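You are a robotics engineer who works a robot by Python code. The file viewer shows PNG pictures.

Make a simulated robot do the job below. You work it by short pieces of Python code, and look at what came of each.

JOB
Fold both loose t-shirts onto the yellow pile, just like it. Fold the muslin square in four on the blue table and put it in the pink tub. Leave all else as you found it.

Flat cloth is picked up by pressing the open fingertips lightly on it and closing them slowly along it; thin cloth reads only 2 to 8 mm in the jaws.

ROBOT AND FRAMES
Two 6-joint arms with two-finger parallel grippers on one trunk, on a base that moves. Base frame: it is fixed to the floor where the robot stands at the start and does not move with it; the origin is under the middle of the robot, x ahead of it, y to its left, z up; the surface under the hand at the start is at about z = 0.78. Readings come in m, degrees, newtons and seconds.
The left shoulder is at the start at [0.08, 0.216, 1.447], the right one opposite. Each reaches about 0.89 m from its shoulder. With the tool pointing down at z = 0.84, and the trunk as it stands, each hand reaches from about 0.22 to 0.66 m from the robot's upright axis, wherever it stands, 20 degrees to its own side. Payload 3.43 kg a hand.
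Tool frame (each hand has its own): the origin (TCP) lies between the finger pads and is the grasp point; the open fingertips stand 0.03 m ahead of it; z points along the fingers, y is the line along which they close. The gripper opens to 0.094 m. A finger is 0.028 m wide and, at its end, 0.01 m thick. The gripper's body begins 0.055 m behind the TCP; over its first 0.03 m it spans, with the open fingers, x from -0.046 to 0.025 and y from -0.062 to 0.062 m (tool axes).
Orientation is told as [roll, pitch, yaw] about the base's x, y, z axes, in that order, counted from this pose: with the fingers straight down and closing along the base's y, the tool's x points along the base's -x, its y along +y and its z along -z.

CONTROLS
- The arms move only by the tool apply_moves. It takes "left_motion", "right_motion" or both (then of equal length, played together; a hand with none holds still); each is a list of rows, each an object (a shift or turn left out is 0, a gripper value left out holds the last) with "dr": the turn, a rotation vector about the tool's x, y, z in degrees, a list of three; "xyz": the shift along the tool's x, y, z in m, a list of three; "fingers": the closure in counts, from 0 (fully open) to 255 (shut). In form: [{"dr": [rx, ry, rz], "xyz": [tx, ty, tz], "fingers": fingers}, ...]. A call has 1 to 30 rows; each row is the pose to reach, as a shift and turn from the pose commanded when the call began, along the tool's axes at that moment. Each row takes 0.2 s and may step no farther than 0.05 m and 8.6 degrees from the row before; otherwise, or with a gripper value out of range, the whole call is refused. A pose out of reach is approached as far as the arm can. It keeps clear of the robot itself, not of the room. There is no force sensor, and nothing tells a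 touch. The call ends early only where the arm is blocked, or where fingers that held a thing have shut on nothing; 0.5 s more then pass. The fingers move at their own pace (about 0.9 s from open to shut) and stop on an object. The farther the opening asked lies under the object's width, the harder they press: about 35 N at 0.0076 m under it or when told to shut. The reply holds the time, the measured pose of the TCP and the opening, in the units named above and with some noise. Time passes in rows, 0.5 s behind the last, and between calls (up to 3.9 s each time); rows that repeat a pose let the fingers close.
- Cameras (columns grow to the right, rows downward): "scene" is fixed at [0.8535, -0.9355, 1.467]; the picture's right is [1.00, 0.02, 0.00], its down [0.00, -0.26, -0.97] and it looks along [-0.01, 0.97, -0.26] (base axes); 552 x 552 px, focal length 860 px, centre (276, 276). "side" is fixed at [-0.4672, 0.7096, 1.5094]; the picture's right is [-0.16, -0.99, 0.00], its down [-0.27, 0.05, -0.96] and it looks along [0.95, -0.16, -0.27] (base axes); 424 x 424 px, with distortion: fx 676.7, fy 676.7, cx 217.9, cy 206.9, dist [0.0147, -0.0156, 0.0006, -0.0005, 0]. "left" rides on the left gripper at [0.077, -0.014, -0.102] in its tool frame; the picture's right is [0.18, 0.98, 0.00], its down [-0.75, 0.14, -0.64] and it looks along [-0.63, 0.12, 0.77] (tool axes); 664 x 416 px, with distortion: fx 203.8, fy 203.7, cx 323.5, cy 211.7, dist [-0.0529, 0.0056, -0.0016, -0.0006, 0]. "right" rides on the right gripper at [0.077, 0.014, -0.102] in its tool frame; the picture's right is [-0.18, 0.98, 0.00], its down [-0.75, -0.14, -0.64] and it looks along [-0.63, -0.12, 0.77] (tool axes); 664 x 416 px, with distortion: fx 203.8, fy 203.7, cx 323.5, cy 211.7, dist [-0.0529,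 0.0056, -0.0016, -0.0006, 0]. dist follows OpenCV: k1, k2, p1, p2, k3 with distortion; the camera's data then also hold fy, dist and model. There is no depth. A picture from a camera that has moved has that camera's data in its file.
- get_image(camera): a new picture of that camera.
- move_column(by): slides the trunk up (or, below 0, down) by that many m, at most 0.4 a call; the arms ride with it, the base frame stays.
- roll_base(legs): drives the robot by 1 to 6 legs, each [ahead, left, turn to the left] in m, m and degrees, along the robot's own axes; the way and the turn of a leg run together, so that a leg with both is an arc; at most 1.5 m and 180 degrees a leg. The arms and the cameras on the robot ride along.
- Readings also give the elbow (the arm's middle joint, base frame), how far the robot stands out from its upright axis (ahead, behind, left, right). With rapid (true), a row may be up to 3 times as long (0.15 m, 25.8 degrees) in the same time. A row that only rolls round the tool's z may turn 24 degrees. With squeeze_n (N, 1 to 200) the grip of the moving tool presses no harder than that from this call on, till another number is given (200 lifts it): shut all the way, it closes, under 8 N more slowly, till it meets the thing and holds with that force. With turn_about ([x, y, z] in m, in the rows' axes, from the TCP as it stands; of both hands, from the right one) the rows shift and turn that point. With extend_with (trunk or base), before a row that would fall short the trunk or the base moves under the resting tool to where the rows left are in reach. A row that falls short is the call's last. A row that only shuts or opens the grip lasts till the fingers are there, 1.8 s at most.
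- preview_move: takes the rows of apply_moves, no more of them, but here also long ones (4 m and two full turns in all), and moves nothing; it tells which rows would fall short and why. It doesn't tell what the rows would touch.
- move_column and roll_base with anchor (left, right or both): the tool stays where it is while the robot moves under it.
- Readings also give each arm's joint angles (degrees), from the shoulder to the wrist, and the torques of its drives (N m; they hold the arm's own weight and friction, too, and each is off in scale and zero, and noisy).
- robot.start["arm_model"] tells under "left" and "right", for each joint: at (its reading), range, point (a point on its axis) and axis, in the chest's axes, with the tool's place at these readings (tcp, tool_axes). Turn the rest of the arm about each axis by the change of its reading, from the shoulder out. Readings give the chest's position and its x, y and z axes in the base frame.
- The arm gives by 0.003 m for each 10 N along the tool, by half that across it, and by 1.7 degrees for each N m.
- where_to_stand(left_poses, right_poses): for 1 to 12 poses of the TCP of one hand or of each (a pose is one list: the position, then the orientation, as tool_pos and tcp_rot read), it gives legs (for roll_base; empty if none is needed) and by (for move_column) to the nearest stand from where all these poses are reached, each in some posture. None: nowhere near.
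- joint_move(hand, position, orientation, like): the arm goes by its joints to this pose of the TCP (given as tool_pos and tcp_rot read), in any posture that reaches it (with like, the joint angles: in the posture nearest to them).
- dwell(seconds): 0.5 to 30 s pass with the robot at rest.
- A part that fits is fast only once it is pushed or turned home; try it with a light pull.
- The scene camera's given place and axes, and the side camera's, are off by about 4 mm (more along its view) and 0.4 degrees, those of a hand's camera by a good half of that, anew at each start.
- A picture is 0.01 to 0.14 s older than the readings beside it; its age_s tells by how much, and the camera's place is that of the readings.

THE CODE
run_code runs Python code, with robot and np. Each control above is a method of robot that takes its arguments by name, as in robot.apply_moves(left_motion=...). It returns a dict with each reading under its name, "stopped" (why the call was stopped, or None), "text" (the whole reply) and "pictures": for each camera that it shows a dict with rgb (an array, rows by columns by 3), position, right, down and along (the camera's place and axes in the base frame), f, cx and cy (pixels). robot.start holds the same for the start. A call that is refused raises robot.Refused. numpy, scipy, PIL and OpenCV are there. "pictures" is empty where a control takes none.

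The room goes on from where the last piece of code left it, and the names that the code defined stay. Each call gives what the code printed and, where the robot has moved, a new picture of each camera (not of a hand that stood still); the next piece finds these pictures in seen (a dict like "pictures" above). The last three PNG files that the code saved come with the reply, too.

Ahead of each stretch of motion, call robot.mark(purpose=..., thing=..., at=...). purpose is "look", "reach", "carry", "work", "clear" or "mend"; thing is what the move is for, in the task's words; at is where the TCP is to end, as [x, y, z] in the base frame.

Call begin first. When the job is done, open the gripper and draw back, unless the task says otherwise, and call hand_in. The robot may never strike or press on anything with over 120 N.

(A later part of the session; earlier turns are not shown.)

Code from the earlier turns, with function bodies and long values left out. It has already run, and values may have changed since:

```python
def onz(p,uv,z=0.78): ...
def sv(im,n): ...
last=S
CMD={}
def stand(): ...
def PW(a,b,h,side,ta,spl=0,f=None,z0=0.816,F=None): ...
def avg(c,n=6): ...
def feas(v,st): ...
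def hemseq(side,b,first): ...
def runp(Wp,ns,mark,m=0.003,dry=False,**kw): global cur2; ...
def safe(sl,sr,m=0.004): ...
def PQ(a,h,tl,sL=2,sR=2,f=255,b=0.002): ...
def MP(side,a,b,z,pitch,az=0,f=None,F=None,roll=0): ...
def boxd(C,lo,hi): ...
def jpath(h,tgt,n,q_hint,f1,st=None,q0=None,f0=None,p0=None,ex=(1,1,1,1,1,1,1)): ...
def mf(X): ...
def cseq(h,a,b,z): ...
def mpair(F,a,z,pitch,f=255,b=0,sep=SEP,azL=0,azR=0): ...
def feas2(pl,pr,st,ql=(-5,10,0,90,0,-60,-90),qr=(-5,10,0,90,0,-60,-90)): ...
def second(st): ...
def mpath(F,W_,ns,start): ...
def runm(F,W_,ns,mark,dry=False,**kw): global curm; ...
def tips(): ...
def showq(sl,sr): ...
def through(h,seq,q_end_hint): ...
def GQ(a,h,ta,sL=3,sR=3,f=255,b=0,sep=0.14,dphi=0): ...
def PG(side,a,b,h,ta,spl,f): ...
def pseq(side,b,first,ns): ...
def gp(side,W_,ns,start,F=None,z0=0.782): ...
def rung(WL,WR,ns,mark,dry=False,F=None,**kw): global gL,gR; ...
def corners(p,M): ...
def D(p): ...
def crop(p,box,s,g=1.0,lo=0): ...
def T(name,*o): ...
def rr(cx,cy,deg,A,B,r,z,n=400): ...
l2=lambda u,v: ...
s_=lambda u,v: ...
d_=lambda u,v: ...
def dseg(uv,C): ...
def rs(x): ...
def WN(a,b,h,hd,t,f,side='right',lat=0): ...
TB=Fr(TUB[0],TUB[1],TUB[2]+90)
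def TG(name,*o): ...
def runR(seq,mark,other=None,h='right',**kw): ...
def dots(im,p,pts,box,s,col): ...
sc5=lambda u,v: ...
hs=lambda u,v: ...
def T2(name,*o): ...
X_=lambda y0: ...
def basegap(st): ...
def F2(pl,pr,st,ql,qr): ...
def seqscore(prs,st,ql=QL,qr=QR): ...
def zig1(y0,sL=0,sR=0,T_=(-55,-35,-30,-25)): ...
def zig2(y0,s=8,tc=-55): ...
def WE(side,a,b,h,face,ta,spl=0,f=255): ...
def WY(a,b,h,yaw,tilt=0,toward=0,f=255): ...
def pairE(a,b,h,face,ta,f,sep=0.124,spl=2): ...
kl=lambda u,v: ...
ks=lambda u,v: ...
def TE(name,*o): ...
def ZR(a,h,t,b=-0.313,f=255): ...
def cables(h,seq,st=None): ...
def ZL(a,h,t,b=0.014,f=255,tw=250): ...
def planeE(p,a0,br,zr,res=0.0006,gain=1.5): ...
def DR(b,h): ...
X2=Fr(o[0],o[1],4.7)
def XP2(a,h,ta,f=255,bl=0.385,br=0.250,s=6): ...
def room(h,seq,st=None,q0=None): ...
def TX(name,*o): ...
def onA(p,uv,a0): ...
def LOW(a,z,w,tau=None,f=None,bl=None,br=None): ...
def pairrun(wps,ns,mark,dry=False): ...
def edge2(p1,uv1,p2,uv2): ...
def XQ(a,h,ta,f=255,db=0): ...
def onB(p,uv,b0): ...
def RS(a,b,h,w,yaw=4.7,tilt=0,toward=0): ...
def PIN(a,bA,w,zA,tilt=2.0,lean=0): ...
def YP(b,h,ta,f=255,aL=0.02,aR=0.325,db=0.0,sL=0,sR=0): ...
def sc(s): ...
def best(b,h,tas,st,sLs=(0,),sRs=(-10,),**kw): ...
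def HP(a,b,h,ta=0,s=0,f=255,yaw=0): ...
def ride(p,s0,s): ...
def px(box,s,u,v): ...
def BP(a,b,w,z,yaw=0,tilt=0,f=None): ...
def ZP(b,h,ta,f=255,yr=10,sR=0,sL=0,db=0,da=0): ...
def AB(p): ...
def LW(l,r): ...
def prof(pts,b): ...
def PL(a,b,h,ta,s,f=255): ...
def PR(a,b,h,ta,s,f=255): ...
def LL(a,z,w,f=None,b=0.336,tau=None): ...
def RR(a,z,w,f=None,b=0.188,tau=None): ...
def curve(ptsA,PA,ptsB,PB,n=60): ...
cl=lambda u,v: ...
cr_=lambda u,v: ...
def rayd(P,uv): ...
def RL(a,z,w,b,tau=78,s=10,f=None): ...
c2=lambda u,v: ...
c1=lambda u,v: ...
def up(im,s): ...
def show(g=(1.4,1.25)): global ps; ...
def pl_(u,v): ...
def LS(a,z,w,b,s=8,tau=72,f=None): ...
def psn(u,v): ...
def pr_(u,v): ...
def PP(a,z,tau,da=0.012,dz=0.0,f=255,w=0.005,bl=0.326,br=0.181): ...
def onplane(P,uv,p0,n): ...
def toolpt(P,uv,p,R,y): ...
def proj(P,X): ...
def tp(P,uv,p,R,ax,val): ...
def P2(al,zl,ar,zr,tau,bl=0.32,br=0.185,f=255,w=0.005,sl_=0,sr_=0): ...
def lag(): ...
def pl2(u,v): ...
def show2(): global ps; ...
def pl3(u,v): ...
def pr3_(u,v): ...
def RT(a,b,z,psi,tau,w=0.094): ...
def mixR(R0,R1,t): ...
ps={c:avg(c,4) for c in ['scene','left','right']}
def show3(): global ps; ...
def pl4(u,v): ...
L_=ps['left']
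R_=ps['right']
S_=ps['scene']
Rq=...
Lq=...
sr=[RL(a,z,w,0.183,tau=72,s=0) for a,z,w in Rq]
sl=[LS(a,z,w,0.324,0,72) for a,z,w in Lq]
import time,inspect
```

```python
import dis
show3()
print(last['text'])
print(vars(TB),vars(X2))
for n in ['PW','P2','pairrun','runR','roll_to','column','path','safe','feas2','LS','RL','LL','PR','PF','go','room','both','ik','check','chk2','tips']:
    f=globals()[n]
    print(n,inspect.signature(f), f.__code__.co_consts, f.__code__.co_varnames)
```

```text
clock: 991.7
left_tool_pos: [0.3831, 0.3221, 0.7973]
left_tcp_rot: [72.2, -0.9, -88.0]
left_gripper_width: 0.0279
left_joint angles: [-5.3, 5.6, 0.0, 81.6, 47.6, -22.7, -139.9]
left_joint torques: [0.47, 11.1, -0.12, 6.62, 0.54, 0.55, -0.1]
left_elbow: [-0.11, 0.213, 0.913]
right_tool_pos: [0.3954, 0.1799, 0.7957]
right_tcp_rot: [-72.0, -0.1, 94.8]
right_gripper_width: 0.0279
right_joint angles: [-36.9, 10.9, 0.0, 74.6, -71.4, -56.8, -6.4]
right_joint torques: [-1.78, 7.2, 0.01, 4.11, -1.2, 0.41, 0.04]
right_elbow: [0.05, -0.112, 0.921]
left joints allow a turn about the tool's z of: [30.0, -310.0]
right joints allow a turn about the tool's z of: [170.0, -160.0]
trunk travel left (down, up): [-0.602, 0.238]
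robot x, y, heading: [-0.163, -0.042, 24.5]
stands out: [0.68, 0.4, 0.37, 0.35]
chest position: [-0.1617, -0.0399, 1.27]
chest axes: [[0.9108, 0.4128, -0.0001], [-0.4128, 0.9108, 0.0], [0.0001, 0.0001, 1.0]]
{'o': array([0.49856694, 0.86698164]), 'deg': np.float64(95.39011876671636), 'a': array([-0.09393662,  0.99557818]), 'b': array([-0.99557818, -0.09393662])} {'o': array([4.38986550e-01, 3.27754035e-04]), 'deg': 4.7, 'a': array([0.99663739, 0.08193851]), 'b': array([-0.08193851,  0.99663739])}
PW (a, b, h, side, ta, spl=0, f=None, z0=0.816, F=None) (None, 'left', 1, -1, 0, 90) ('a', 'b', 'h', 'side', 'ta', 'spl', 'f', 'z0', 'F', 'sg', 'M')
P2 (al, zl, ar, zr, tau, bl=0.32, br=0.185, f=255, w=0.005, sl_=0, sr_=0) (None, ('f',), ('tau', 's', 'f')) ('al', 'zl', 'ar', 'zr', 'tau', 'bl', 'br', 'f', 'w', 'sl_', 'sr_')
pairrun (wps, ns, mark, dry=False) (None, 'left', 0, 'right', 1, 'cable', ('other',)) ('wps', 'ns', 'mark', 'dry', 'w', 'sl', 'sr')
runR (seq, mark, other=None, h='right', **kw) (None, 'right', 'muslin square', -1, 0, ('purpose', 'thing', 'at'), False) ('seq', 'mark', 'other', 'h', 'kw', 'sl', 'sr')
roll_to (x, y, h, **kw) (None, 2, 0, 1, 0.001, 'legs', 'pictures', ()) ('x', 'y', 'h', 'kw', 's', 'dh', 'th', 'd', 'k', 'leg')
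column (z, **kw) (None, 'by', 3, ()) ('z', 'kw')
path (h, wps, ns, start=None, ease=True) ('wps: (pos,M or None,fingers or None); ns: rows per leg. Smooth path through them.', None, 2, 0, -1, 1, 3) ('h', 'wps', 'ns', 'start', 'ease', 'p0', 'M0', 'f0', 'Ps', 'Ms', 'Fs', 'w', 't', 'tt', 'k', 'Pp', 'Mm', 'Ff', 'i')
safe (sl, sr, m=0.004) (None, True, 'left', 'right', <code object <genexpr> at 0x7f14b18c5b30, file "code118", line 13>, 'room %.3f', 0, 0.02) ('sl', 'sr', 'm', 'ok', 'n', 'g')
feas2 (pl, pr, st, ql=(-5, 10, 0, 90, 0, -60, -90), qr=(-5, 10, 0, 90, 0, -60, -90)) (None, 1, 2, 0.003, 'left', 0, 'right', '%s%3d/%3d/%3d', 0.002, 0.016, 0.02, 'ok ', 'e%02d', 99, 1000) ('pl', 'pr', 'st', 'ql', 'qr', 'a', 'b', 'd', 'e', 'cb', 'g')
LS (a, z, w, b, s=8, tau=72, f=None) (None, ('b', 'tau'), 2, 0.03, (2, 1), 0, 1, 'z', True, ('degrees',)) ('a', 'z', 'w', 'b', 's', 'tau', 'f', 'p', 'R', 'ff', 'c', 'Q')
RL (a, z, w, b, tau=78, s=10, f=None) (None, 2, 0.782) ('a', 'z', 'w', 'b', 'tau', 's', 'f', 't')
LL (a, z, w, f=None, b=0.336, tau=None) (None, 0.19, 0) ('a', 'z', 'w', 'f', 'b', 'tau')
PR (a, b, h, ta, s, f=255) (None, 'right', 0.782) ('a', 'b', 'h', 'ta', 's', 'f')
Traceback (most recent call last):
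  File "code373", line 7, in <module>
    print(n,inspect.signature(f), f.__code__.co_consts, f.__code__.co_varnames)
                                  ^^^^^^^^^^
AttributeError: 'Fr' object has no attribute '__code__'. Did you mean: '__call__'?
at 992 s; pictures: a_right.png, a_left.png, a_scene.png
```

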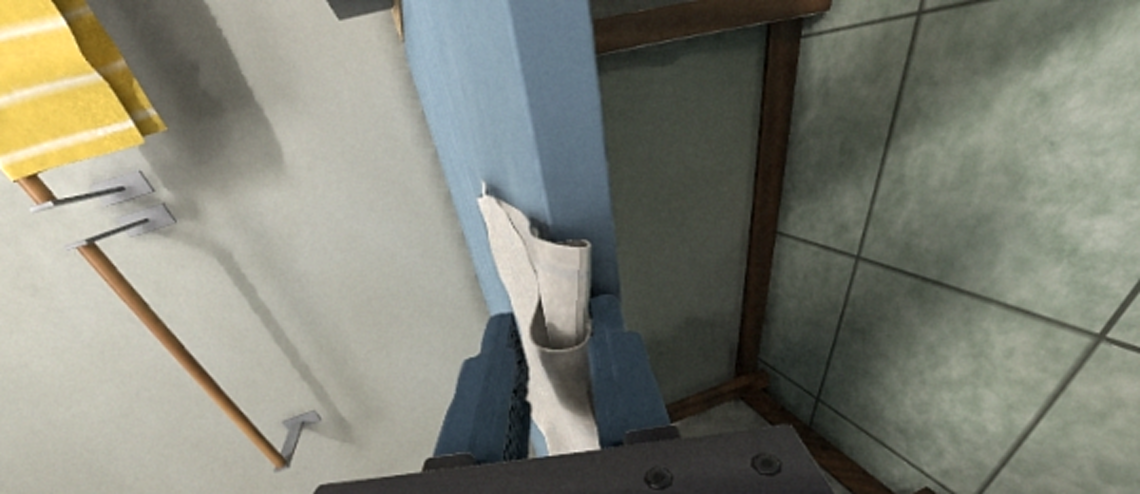

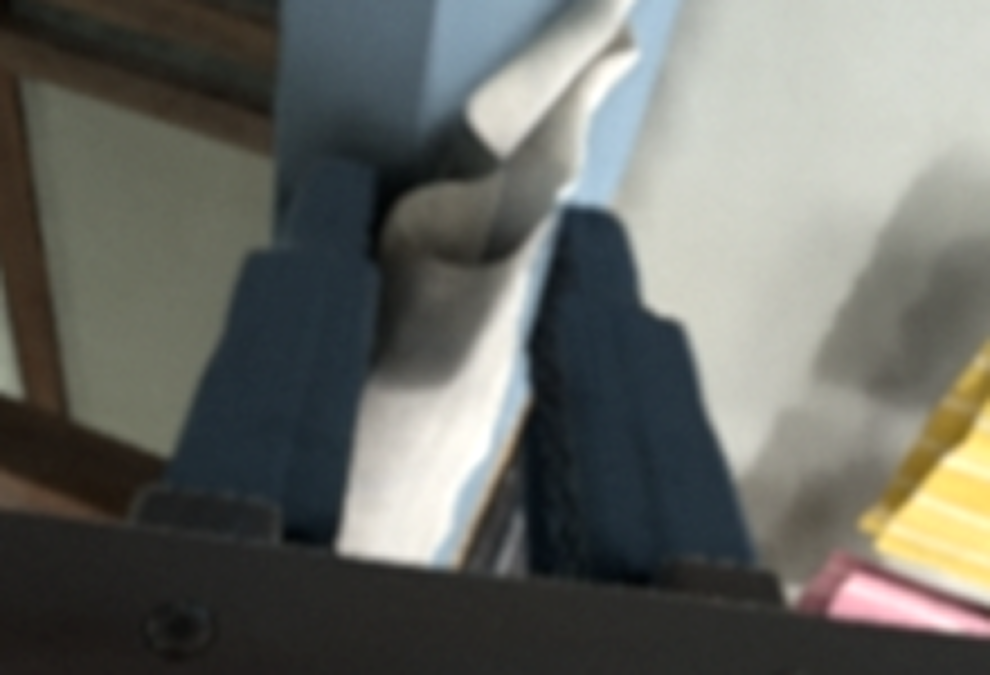

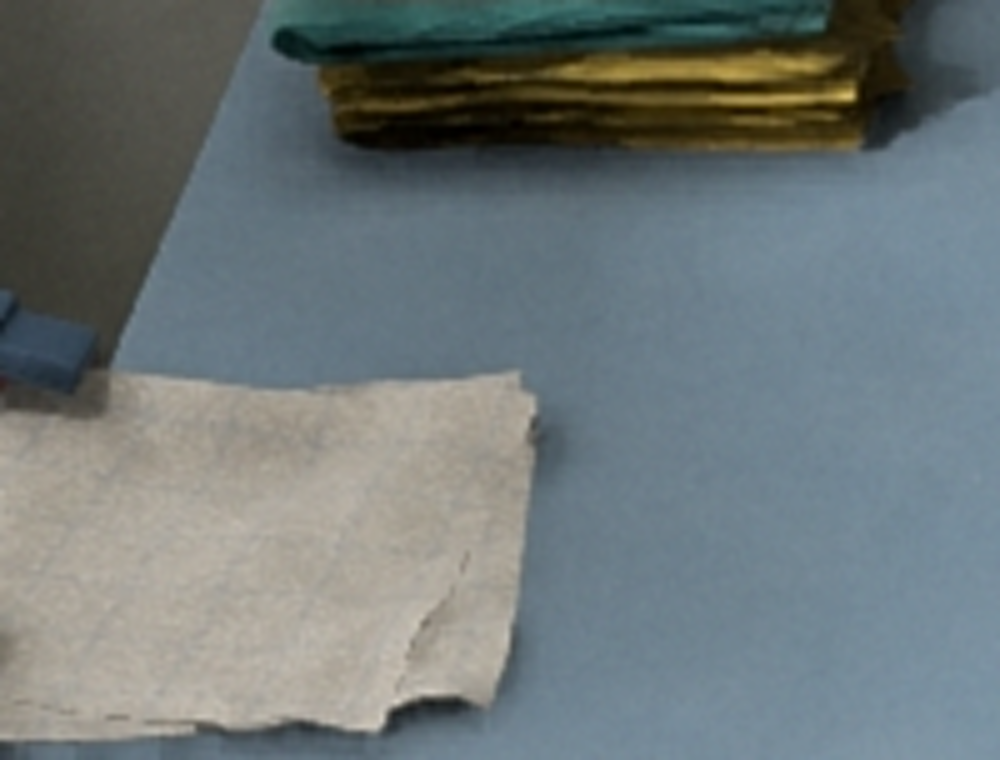

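```python
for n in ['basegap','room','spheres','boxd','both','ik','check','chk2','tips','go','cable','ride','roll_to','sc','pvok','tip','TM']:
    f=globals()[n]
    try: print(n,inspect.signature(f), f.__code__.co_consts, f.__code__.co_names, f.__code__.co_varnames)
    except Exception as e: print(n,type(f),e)
np.set_printoptions(precision=3,suppress=True)
for ta in (-55,-15):
    p=PW(0.07,0.07,0.25,'left',ta,4,255,0.782,TB); print(p[0],p[1][:,0],p[1][:,1],p[1][:,2])
    p=PW(0.07,-0.07,0.25,'right',ta,4,255,0.782,TB); print(p[0],p[1][:,0],p[1][:,1],p[1][:,2])
print(CMD)
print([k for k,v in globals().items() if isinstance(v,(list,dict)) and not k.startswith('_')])
import os
print(os.getcwd(), len(os.listdir('.')))
```

```text
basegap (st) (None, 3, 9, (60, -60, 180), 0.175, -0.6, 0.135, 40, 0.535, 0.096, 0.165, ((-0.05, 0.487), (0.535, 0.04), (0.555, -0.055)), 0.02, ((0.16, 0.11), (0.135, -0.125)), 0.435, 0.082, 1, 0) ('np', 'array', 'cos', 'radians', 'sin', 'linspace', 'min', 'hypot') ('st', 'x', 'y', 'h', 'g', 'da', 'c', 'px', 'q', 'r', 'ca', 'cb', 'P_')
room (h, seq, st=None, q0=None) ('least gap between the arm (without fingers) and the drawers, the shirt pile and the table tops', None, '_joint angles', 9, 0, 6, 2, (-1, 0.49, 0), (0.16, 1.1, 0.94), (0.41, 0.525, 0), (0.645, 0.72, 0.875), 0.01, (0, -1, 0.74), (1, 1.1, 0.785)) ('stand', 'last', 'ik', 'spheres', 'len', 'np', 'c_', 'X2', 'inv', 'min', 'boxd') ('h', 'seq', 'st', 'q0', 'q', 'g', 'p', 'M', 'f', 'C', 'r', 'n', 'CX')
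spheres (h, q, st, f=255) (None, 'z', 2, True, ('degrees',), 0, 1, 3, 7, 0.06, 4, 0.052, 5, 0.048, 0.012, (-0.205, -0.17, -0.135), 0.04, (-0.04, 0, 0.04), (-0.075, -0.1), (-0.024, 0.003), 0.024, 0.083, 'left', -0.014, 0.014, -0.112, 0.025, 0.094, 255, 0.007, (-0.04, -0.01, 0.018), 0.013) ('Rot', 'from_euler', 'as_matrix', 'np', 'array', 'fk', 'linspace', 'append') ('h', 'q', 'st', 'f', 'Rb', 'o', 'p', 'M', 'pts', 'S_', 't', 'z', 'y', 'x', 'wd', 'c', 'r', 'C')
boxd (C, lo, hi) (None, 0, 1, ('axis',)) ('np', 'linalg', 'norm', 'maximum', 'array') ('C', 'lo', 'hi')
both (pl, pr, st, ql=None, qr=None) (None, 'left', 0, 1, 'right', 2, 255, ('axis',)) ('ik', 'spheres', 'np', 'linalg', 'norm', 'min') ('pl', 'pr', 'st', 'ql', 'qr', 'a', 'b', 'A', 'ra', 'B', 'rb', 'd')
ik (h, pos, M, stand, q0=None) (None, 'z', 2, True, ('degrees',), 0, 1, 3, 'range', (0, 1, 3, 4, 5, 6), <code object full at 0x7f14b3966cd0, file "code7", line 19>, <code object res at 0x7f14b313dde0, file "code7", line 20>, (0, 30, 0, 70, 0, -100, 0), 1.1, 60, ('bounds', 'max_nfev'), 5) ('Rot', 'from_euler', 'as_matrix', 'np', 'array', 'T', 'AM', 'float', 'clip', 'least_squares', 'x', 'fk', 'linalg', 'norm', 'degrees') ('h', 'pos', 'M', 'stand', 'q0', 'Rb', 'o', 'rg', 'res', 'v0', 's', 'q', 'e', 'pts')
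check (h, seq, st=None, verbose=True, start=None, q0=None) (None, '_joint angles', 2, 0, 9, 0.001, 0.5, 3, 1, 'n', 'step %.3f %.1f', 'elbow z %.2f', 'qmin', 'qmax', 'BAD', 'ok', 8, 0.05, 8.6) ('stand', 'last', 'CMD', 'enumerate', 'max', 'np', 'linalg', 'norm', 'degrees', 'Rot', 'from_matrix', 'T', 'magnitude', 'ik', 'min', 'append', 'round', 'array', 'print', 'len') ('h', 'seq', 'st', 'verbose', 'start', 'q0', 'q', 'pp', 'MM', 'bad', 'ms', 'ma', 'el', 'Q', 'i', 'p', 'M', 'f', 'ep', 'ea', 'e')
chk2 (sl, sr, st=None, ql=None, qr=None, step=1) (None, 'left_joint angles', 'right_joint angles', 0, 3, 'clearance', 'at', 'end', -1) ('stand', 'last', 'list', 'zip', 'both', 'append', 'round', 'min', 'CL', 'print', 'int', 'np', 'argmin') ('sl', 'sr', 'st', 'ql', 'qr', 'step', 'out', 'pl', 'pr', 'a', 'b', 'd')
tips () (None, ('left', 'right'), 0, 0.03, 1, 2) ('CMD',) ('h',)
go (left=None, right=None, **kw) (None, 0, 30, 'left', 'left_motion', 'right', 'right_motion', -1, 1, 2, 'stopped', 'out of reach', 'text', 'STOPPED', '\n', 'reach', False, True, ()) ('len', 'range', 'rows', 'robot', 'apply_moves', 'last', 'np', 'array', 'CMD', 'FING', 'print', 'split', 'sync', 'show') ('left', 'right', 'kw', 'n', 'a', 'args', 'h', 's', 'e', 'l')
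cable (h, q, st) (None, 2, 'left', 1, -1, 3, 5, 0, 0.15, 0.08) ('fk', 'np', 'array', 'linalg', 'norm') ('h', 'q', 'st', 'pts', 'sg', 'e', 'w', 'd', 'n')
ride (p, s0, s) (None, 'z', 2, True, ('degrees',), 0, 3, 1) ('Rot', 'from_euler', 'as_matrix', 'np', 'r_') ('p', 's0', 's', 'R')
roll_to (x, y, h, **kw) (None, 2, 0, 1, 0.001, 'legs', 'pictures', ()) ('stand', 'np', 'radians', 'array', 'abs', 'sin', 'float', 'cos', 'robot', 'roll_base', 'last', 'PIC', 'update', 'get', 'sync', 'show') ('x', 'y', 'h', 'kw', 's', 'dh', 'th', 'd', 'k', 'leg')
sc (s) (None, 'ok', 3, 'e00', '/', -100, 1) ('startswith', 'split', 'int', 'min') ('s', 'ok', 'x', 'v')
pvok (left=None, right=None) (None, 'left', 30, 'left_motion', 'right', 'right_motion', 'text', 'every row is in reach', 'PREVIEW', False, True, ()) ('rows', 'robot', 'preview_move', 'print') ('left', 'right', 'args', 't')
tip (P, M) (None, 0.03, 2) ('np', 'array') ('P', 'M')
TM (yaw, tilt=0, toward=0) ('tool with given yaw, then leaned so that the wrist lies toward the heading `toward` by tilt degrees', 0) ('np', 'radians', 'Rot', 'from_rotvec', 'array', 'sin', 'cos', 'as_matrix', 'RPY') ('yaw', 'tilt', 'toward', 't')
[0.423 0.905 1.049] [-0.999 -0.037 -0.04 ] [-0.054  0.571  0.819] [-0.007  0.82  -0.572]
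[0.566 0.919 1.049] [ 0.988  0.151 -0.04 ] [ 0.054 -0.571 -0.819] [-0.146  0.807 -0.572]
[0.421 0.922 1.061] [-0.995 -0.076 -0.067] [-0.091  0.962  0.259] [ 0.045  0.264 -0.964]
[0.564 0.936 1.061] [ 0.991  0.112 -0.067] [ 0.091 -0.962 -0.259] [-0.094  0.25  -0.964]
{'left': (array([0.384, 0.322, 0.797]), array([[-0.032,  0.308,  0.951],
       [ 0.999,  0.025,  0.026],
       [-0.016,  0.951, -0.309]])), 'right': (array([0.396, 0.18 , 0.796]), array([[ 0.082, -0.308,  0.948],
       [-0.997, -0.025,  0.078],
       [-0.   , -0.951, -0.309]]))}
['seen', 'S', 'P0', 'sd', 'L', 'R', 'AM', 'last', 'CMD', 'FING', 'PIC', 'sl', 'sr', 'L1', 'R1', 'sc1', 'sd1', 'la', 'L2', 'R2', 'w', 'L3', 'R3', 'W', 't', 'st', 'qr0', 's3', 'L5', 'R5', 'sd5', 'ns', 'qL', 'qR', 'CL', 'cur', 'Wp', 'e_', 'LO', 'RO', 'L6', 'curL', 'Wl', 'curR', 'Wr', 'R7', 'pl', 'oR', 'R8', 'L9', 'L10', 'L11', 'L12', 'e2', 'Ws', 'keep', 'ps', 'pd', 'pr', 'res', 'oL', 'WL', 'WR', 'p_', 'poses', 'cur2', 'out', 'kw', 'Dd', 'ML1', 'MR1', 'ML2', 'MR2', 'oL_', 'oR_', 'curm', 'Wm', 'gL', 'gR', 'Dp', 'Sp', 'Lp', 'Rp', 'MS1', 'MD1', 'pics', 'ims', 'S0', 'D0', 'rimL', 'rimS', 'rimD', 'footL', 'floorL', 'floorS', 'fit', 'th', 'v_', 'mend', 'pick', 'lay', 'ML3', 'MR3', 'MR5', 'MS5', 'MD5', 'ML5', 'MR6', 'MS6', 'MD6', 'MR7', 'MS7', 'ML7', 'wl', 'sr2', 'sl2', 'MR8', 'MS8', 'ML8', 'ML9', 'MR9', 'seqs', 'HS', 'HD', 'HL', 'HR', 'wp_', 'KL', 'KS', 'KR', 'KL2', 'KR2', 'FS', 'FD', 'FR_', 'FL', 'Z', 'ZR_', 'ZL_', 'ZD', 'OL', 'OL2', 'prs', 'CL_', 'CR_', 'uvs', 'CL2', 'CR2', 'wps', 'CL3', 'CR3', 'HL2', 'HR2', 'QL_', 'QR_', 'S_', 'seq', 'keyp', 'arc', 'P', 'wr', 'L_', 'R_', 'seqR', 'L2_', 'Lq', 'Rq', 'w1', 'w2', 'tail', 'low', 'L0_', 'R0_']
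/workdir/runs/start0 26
at 992 s; pictures: none, as the robot has not moved
```

```python
bl,br=0.324,0.183
sl=[LS(-0.004,0.777,0.016,bl,0,72),LS(-0.004,0.779,0.006,bl,0,72,f=255)]+[LS(-0.004,0.779,0.006,bl,0,72,f=255)]*2
sr=[RL(-0.004,0.7765,0.016,br,tau=72,s=0),RL(-0.004,0.779,0.006,br,tau=72,s=0,f=255)]+[RL(-0.004,0.779,0.006,br,tau=72,s=0,f=255)]*2
print(sl[0][2],sr[0][2])
runR(sr,'reach',other=sl)
print(last['left_gripper_width'],last['right_gripper_width'])
show3()
```

```text
212 212
left n 4 step 0.003 0.0 elbow z 0.91 qmin [  -5.    6.    0.   80.   49.  -23. -143.] qmax [  -5.    6.    0.   80.   50.  -22. -142.] ok []
right n 4 step 0.003 0.0 elbow z 0.92 qmin [-37.  11.   0.  73. -72. -57.  -6.] qmax [-37.  11.   0.  73. -72. -57.  -5.] ok []
clearance 0.051 at 0 end 0.051
room 0.082
0.0061 0.0063 None
0.0061 0.0063
at 993 s; pictures: scene, right, left, side, a_right.png, a_left.png, a_scene.png
```

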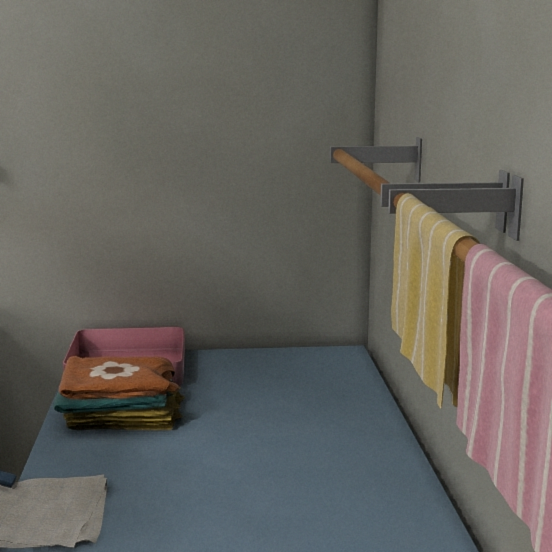

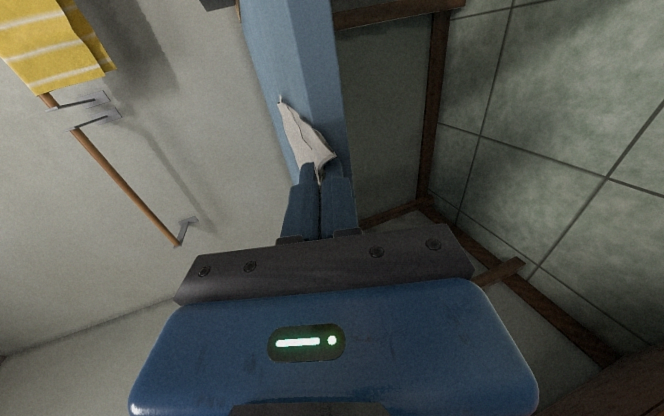

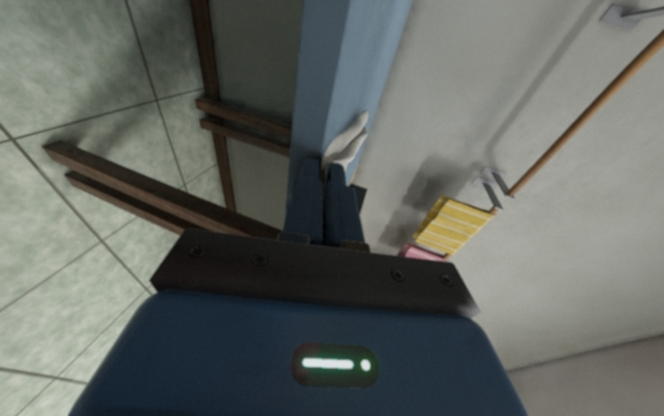

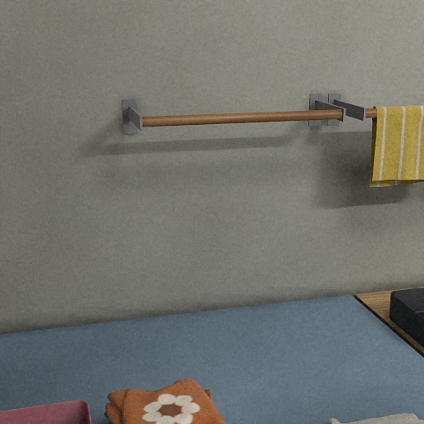

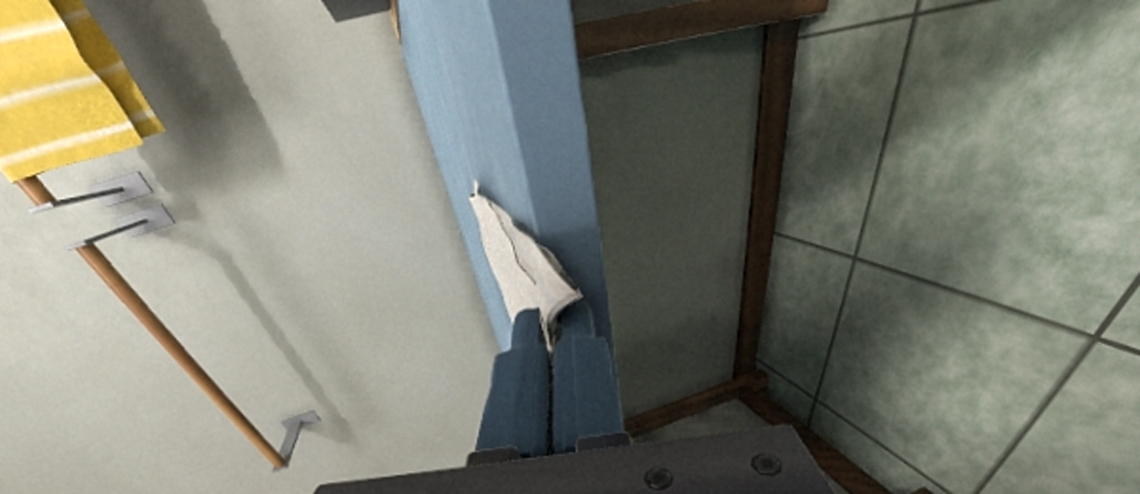

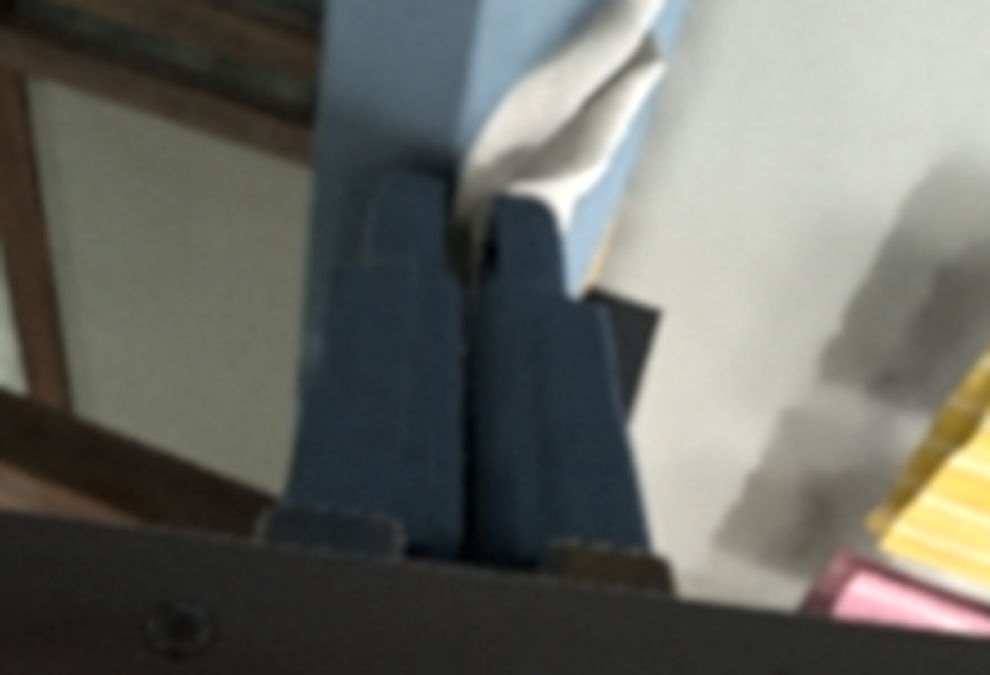

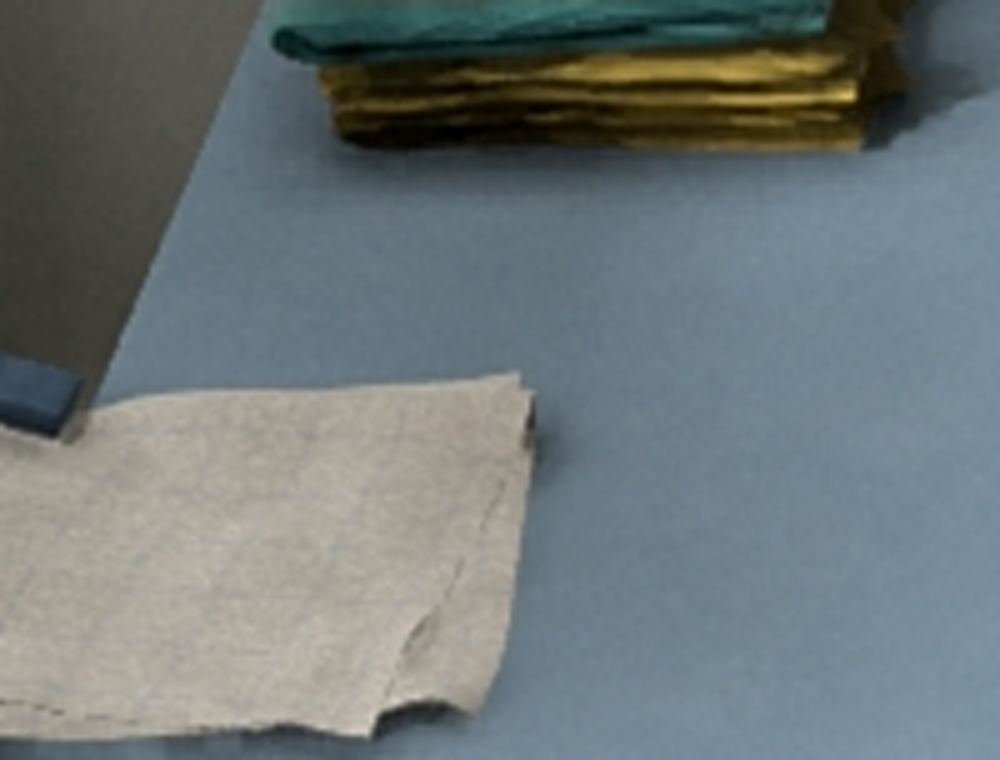

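```python
wps=[P2(-0.002,0.835,-0.002,0.833,69,bl,br),P2(0.035,0.905,0.038,0.899,61,bl,br),P2(0.085,0.965,0.088,0.955,55,bl,br),P2(0.10,1.0,0.103,0.988,53,bl,br)]
pairrun(wps,[3,3,3,3],'carry')
print(last['left_gripper_width'],last['right_gripper_width'],tips())
ps=avg('scene');sv(crop(ps,(0,280,220,552),4,0.8),'a_scene.png')
pl_=avg('left');pr_=avg('right');sv(crop(pl_,(150,0,520,260),3),'a_left.png');sv(crop(pr_,(150,0,520,260),3),'a_right.png')
```

```text
cable 0.123 0.066
left n 12 step 0.030 2.7 elbow z 0.91 qmin [  -9.    6.    0.   84.   12.  -72. -134.] qmax [  -5.   36.    0.   97.   42.  -26. -101.] ok []
right n 12 step 0.029 2.7 elbow z 0.92 qmin [-37.  11.   0.  78. -69. -81. -55.] qmax [-24.  33.   0.  93. -34. -58. -10.] ok []
clearance 0.051 at 0 end 0.051
room 0.088
0.0061 0.0063 None
0.0061 0.0063 [array([0.514, 0.332, 1.002]), array([0.528, 0.191, 0.99 ])]
at 998 s; pictures: scene, right, left, side, a_scene.png, a_left.png, a_right.png
```

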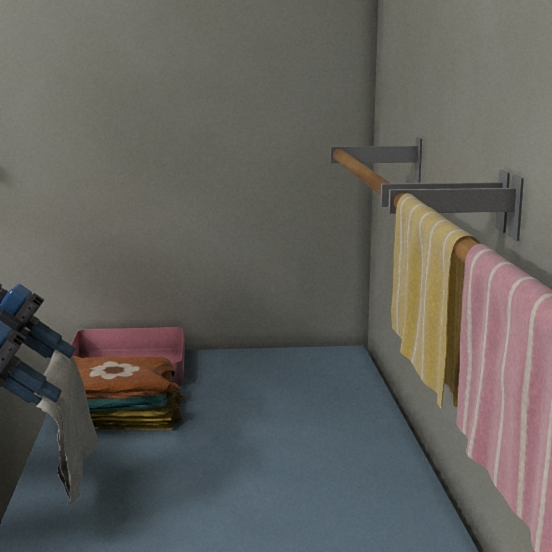

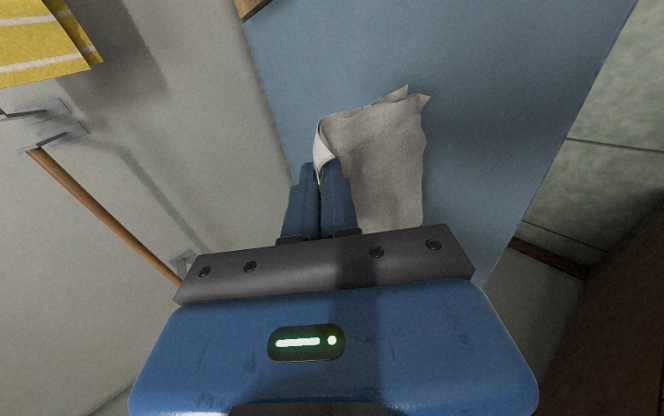

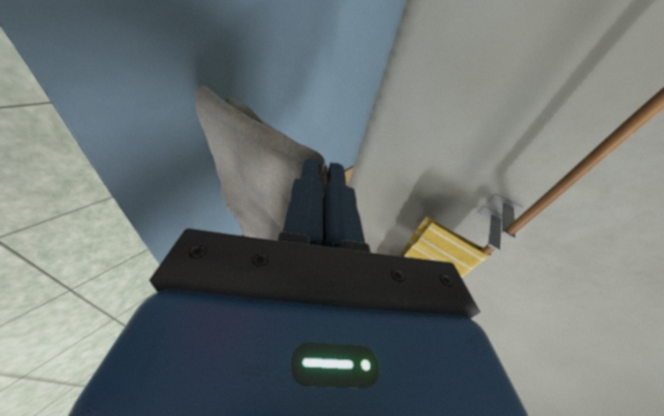

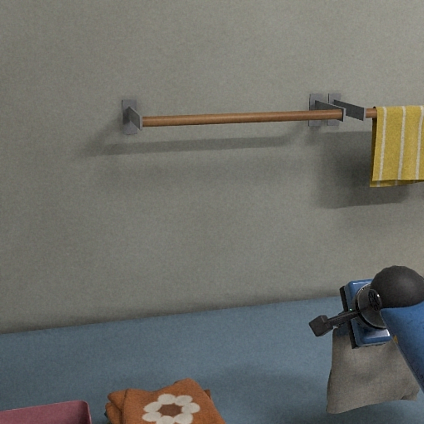

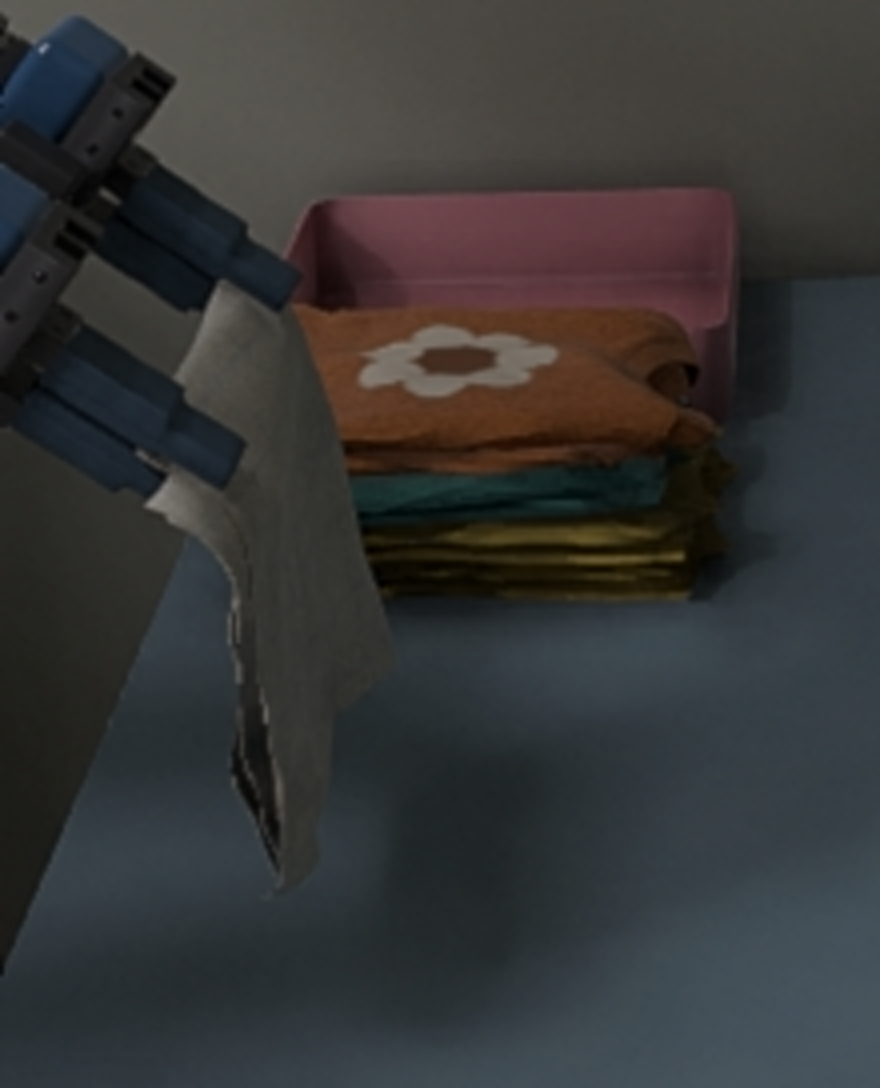

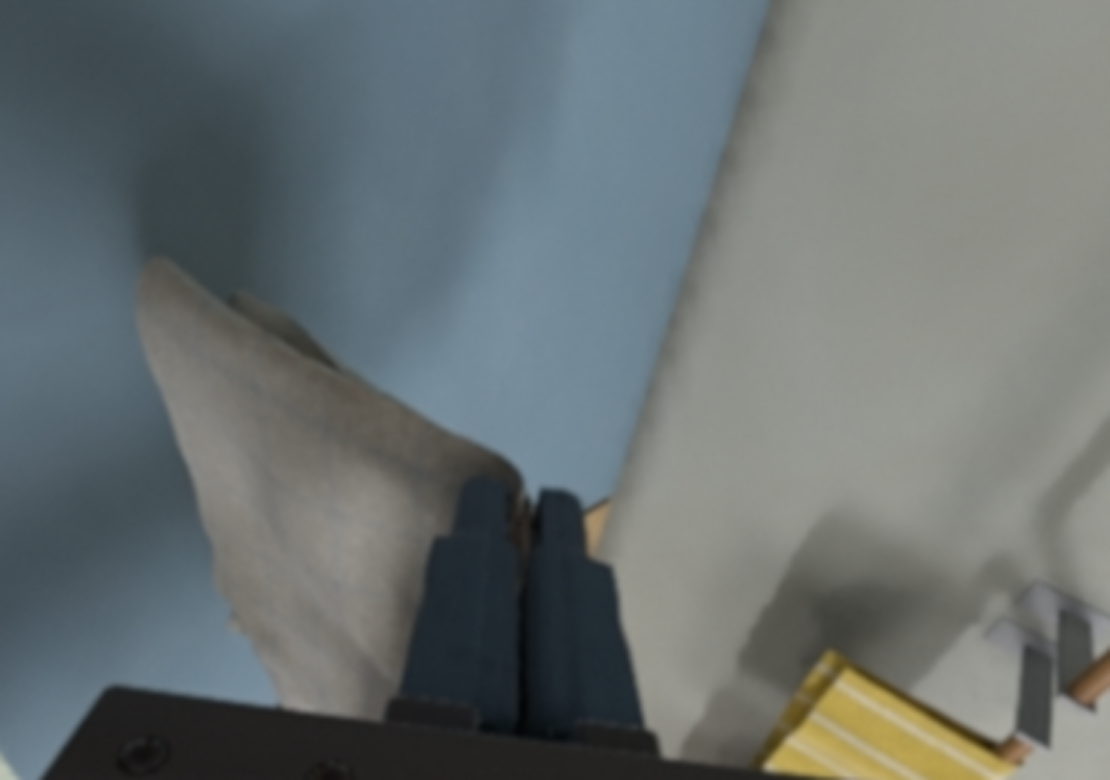

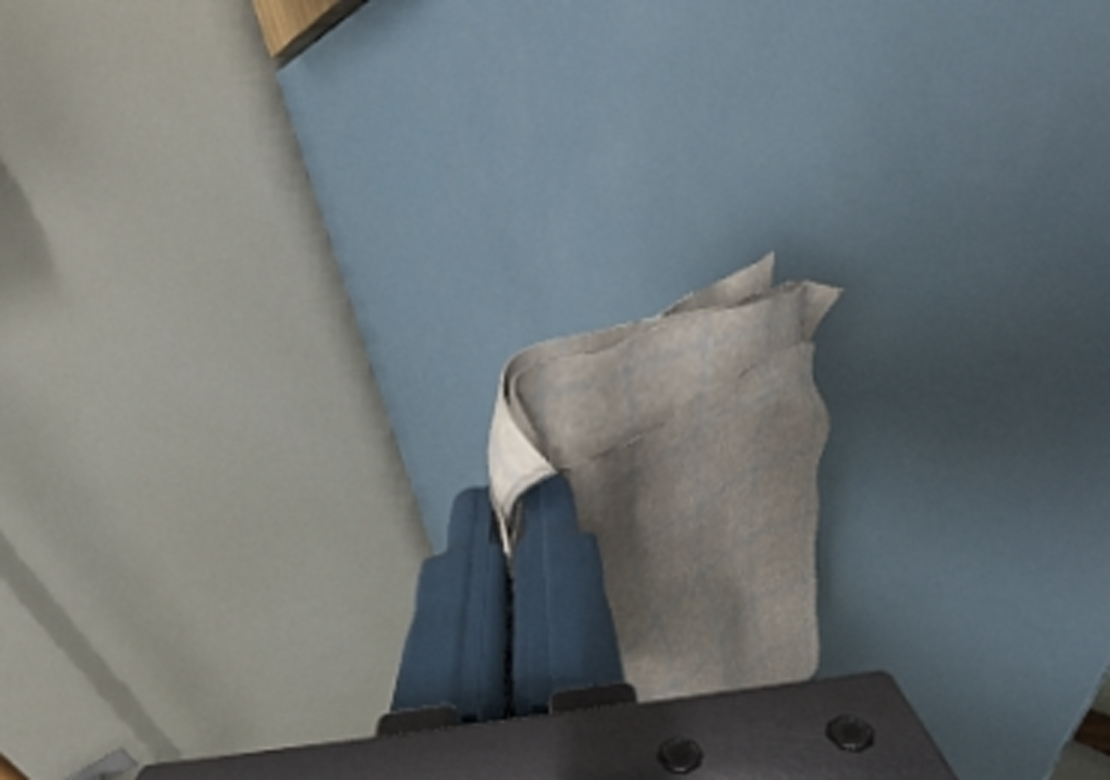

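```python
pd=avg('side')
def tri2(*obs):
    A=np.zeros((3,3));bb=np.zeros(3);rs=[]
    for P,uv in obs:
        o,d=rayd(P,uv);Mx=np.eye(3)-np.outer(d,d);A+=Mx;bb+=Mx@o;rs.append((o,d))
    X=np.linalg.solve(A,bb)
    return X,[round(float(np.linalg.norm(np.cross(X-o,d))),4) for o,d in rs]
for nm,obs in [('R low',[(ps,(69+3,503.5-3.9)),(pr_,(431,97))]),('R low2',[(ps,(69+3,503.5-3.9)),(pr_,(407.3,84.3))]),('L low',[(ps,(98+3,446-3.9)),(pl_,(203.3,86.7))]),('L low side',[(pd,(328,413)),(pl_,(203.3,86.7))]),('R top',[(ps,(36.5+3,406-3.9)),(pr_,(150+555/3,473/3))])]:
    X,e=tri2(*obs);print(nm,AB(X),X[2].round(3),e)
print([ (AB(t),t[2]) for t in tips()])
sv(crop(pd,(300,260,424,424),6,0.8),'a_side.png')
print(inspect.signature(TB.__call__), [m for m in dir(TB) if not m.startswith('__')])
```

```text
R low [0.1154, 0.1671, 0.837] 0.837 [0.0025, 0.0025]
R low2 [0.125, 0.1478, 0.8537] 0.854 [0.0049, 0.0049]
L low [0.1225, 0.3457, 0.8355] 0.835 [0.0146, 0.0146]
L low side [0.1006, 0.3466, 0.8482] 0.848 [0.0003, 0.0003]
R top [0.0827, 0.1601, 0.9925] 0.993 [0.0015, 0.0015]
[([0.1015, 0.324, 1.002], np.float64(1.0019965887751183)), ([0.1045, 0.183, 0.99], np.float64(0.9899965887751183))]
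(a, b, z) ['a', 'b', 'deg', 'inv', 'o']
at 998 s; pictures: a_side.png
```

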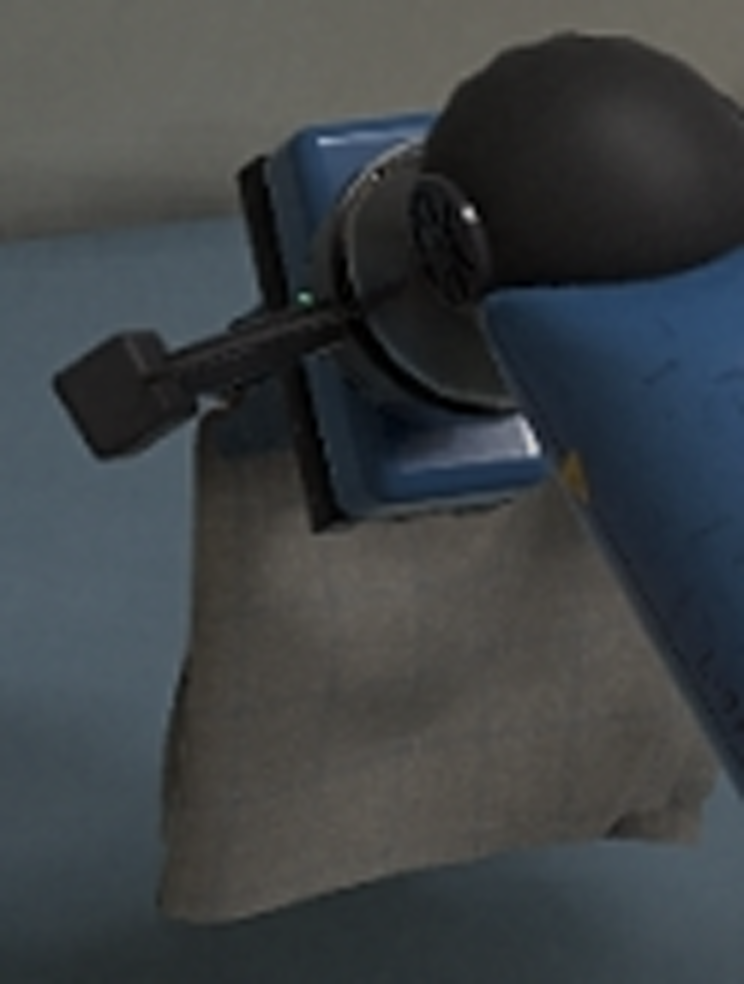

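```python
def PT(a,h,ta,da=0.0,dh=0.0,bc=0.007,f=255,sl_=3,sr_=1,hw=0.0705):
    return (PW(a,bc+hw,h,'left',ta,sl_,f,0.782,TB),PW(a+da,bc-hw,h+dh,'right',ta,sr_,f,0.782,TB))
keyT=[PT(0.08,0.26,-53,0.003,-0.012),PT(0.085,0.17,-50,0.003,-0.012),PT(0.02,0.12,-40,0.006,-0.008),PT(-0.035,0.06,-26,0.01,-0.003),PT(-0.06,0.024,-14,0.012,0),PT(-0.07,0.10,-12,0.012,0,f=150)]
t0=time.time();res=[]
for x in (0.20,0.215,0.23):
  for y in (0.17,0.19,0.21):
    for hd in (68,74,80):
      bg=basegap((x,y,hd,1.35))
      if bg<0.03: continue
      for z in (1.33,1.37):
        st=(x,y,hd,z)
        ss=[feas2(p[0],p[1],st) for p in (keyT[1],keyT[4])]
        res.append((min(sc(s) for s in ss),st,round(bg,3),ss))
res.sort(key=lambda r:-r[0])
for r in res[:25]: print(r)
print(time.time()-t0,len(res))
```

```text
(13, (0.2, 0.17, 74, 1.33), np.float64(0.045), ['ok  53/ 92/117', 'e00 53/ 88/ 13'])
(13, (0.2, 0.19, 80, 1.33), np.float64(0.033), ['ok  53/ 76/129', 'e00 53/ 73/ 13'])
(13, (0.215, 0.17, 74, 1.33), np.float64(0.041), ['ok  53/ 94/106', 'e00 53/ 91/ 13'])
(13, (0.215, 0.17, 74, 1.37), np.float64(0.041), ['ok  53/ 94/147', 'e00 52/ 91/ 13'])
(13, (0.215, 0.17, 80, 1.33), np.float64(0.05), ['ok  53/ 82/140', 'e00 53/ 78/ 13'])
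(13, (0.215, 0.19, 68, 1.33), np.float64(0.032), ['ok  53/103/ 69', 'e00 53/100/ 13'])
(13, (0.215, 0.19, 74, 1.33), np.float64(0.038), ['ok  53/ 91/ 89', 'e00 53/ 88/ 13'])
(13, (0.215, 0.19, 74, 1.37), np.float64(0.038), ['ok  53/ 91/127', 'e00 53/ 88/ 13'])
(13, (0.215, 0.19, 80, 1.33), np.float64(0.041), ['ok  53/ 79/115', 'e00 53/ 75/ 13'])
(13, (0.215, 0.19, 80, 1.37), np.float64(0.041), ['ok  53/ 79/149', 'e00 53/ 75/ 13'])
(13, (0.23, 0.17, 80, 1.33), np.float64(0.035), ['ok  53/ 84/126', 'e00 53/ 81/ 13'])
(13, (0.23, 0.19, 80, 1.33), np.float64(0.034), ['ok  53/ 81/105', 'e00 53/ 78/ 13'])
(13, (0.23, 0.19, 80, 1.37), np.float64(0.034), ['ok  53/ 81/146', 'e00 53/ 78/ 13'])
(13, (0.23, 0.21, 80, 1.33), np.float64(0.032), ['ok  53/ 78/ 88', 'e00 53/ 75/ 13'])
(13, (0.23, 0.21, 80, 1.37), np.float64(0.032), ['ok  53/ 78/126', 'e00 53/ 75/ 13'])
(-102, (0.2, 0.17, 80, 1.33), np.float64(0.05), ['ok  53/ 79/145', 'e02 54/ 76/ 13'])
(-103, (0.2, 0.17, 74, 1.37), np.float64(0.045), ['ok  53/ 92/149', 'e03 51/ 88/ 13'])
(-103, (0.23, 0.17, 80, 1.37), np.float64(0.035), ['ok  53/ 84/149', 'e03 55/ 81/ 13'])
(-104, (0.215, 0.19, 68, 1.37), np.float64(0.032), ['ok  53/103/104', 'e04 51/100/ 13'])
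(-106, (0.2, 0.17, 68, 1.33), np.float64(0.039), ['ok  53/104/ 90', 'e06 51/101/ 13'])
(-108, (0.2, 0.19, 80, 1.37), np.float64(0.033), ['ok  53/ 76/149', 'e08 58/ 73/ 13'])
(-112, (0.215, 0.17, 80, 1.37), np.float64(0.05), ['ok  53/ 82/149', 'e12 60/ 78/ 13'])
(-121, (0.2, 0.17, 80, 1.37), np.float64(0.05), ['e04 56/ 79/148', 'e21 66/ 76/ 13'])
(-125, (0.2, 0.17, 68, 1.37), np.float64(0.039), ['e11 49/104/128', 'e25 46/101/ 13'])
2.2812697887420654 24
at 998 s; pictures: none, as the robot has not moved
```

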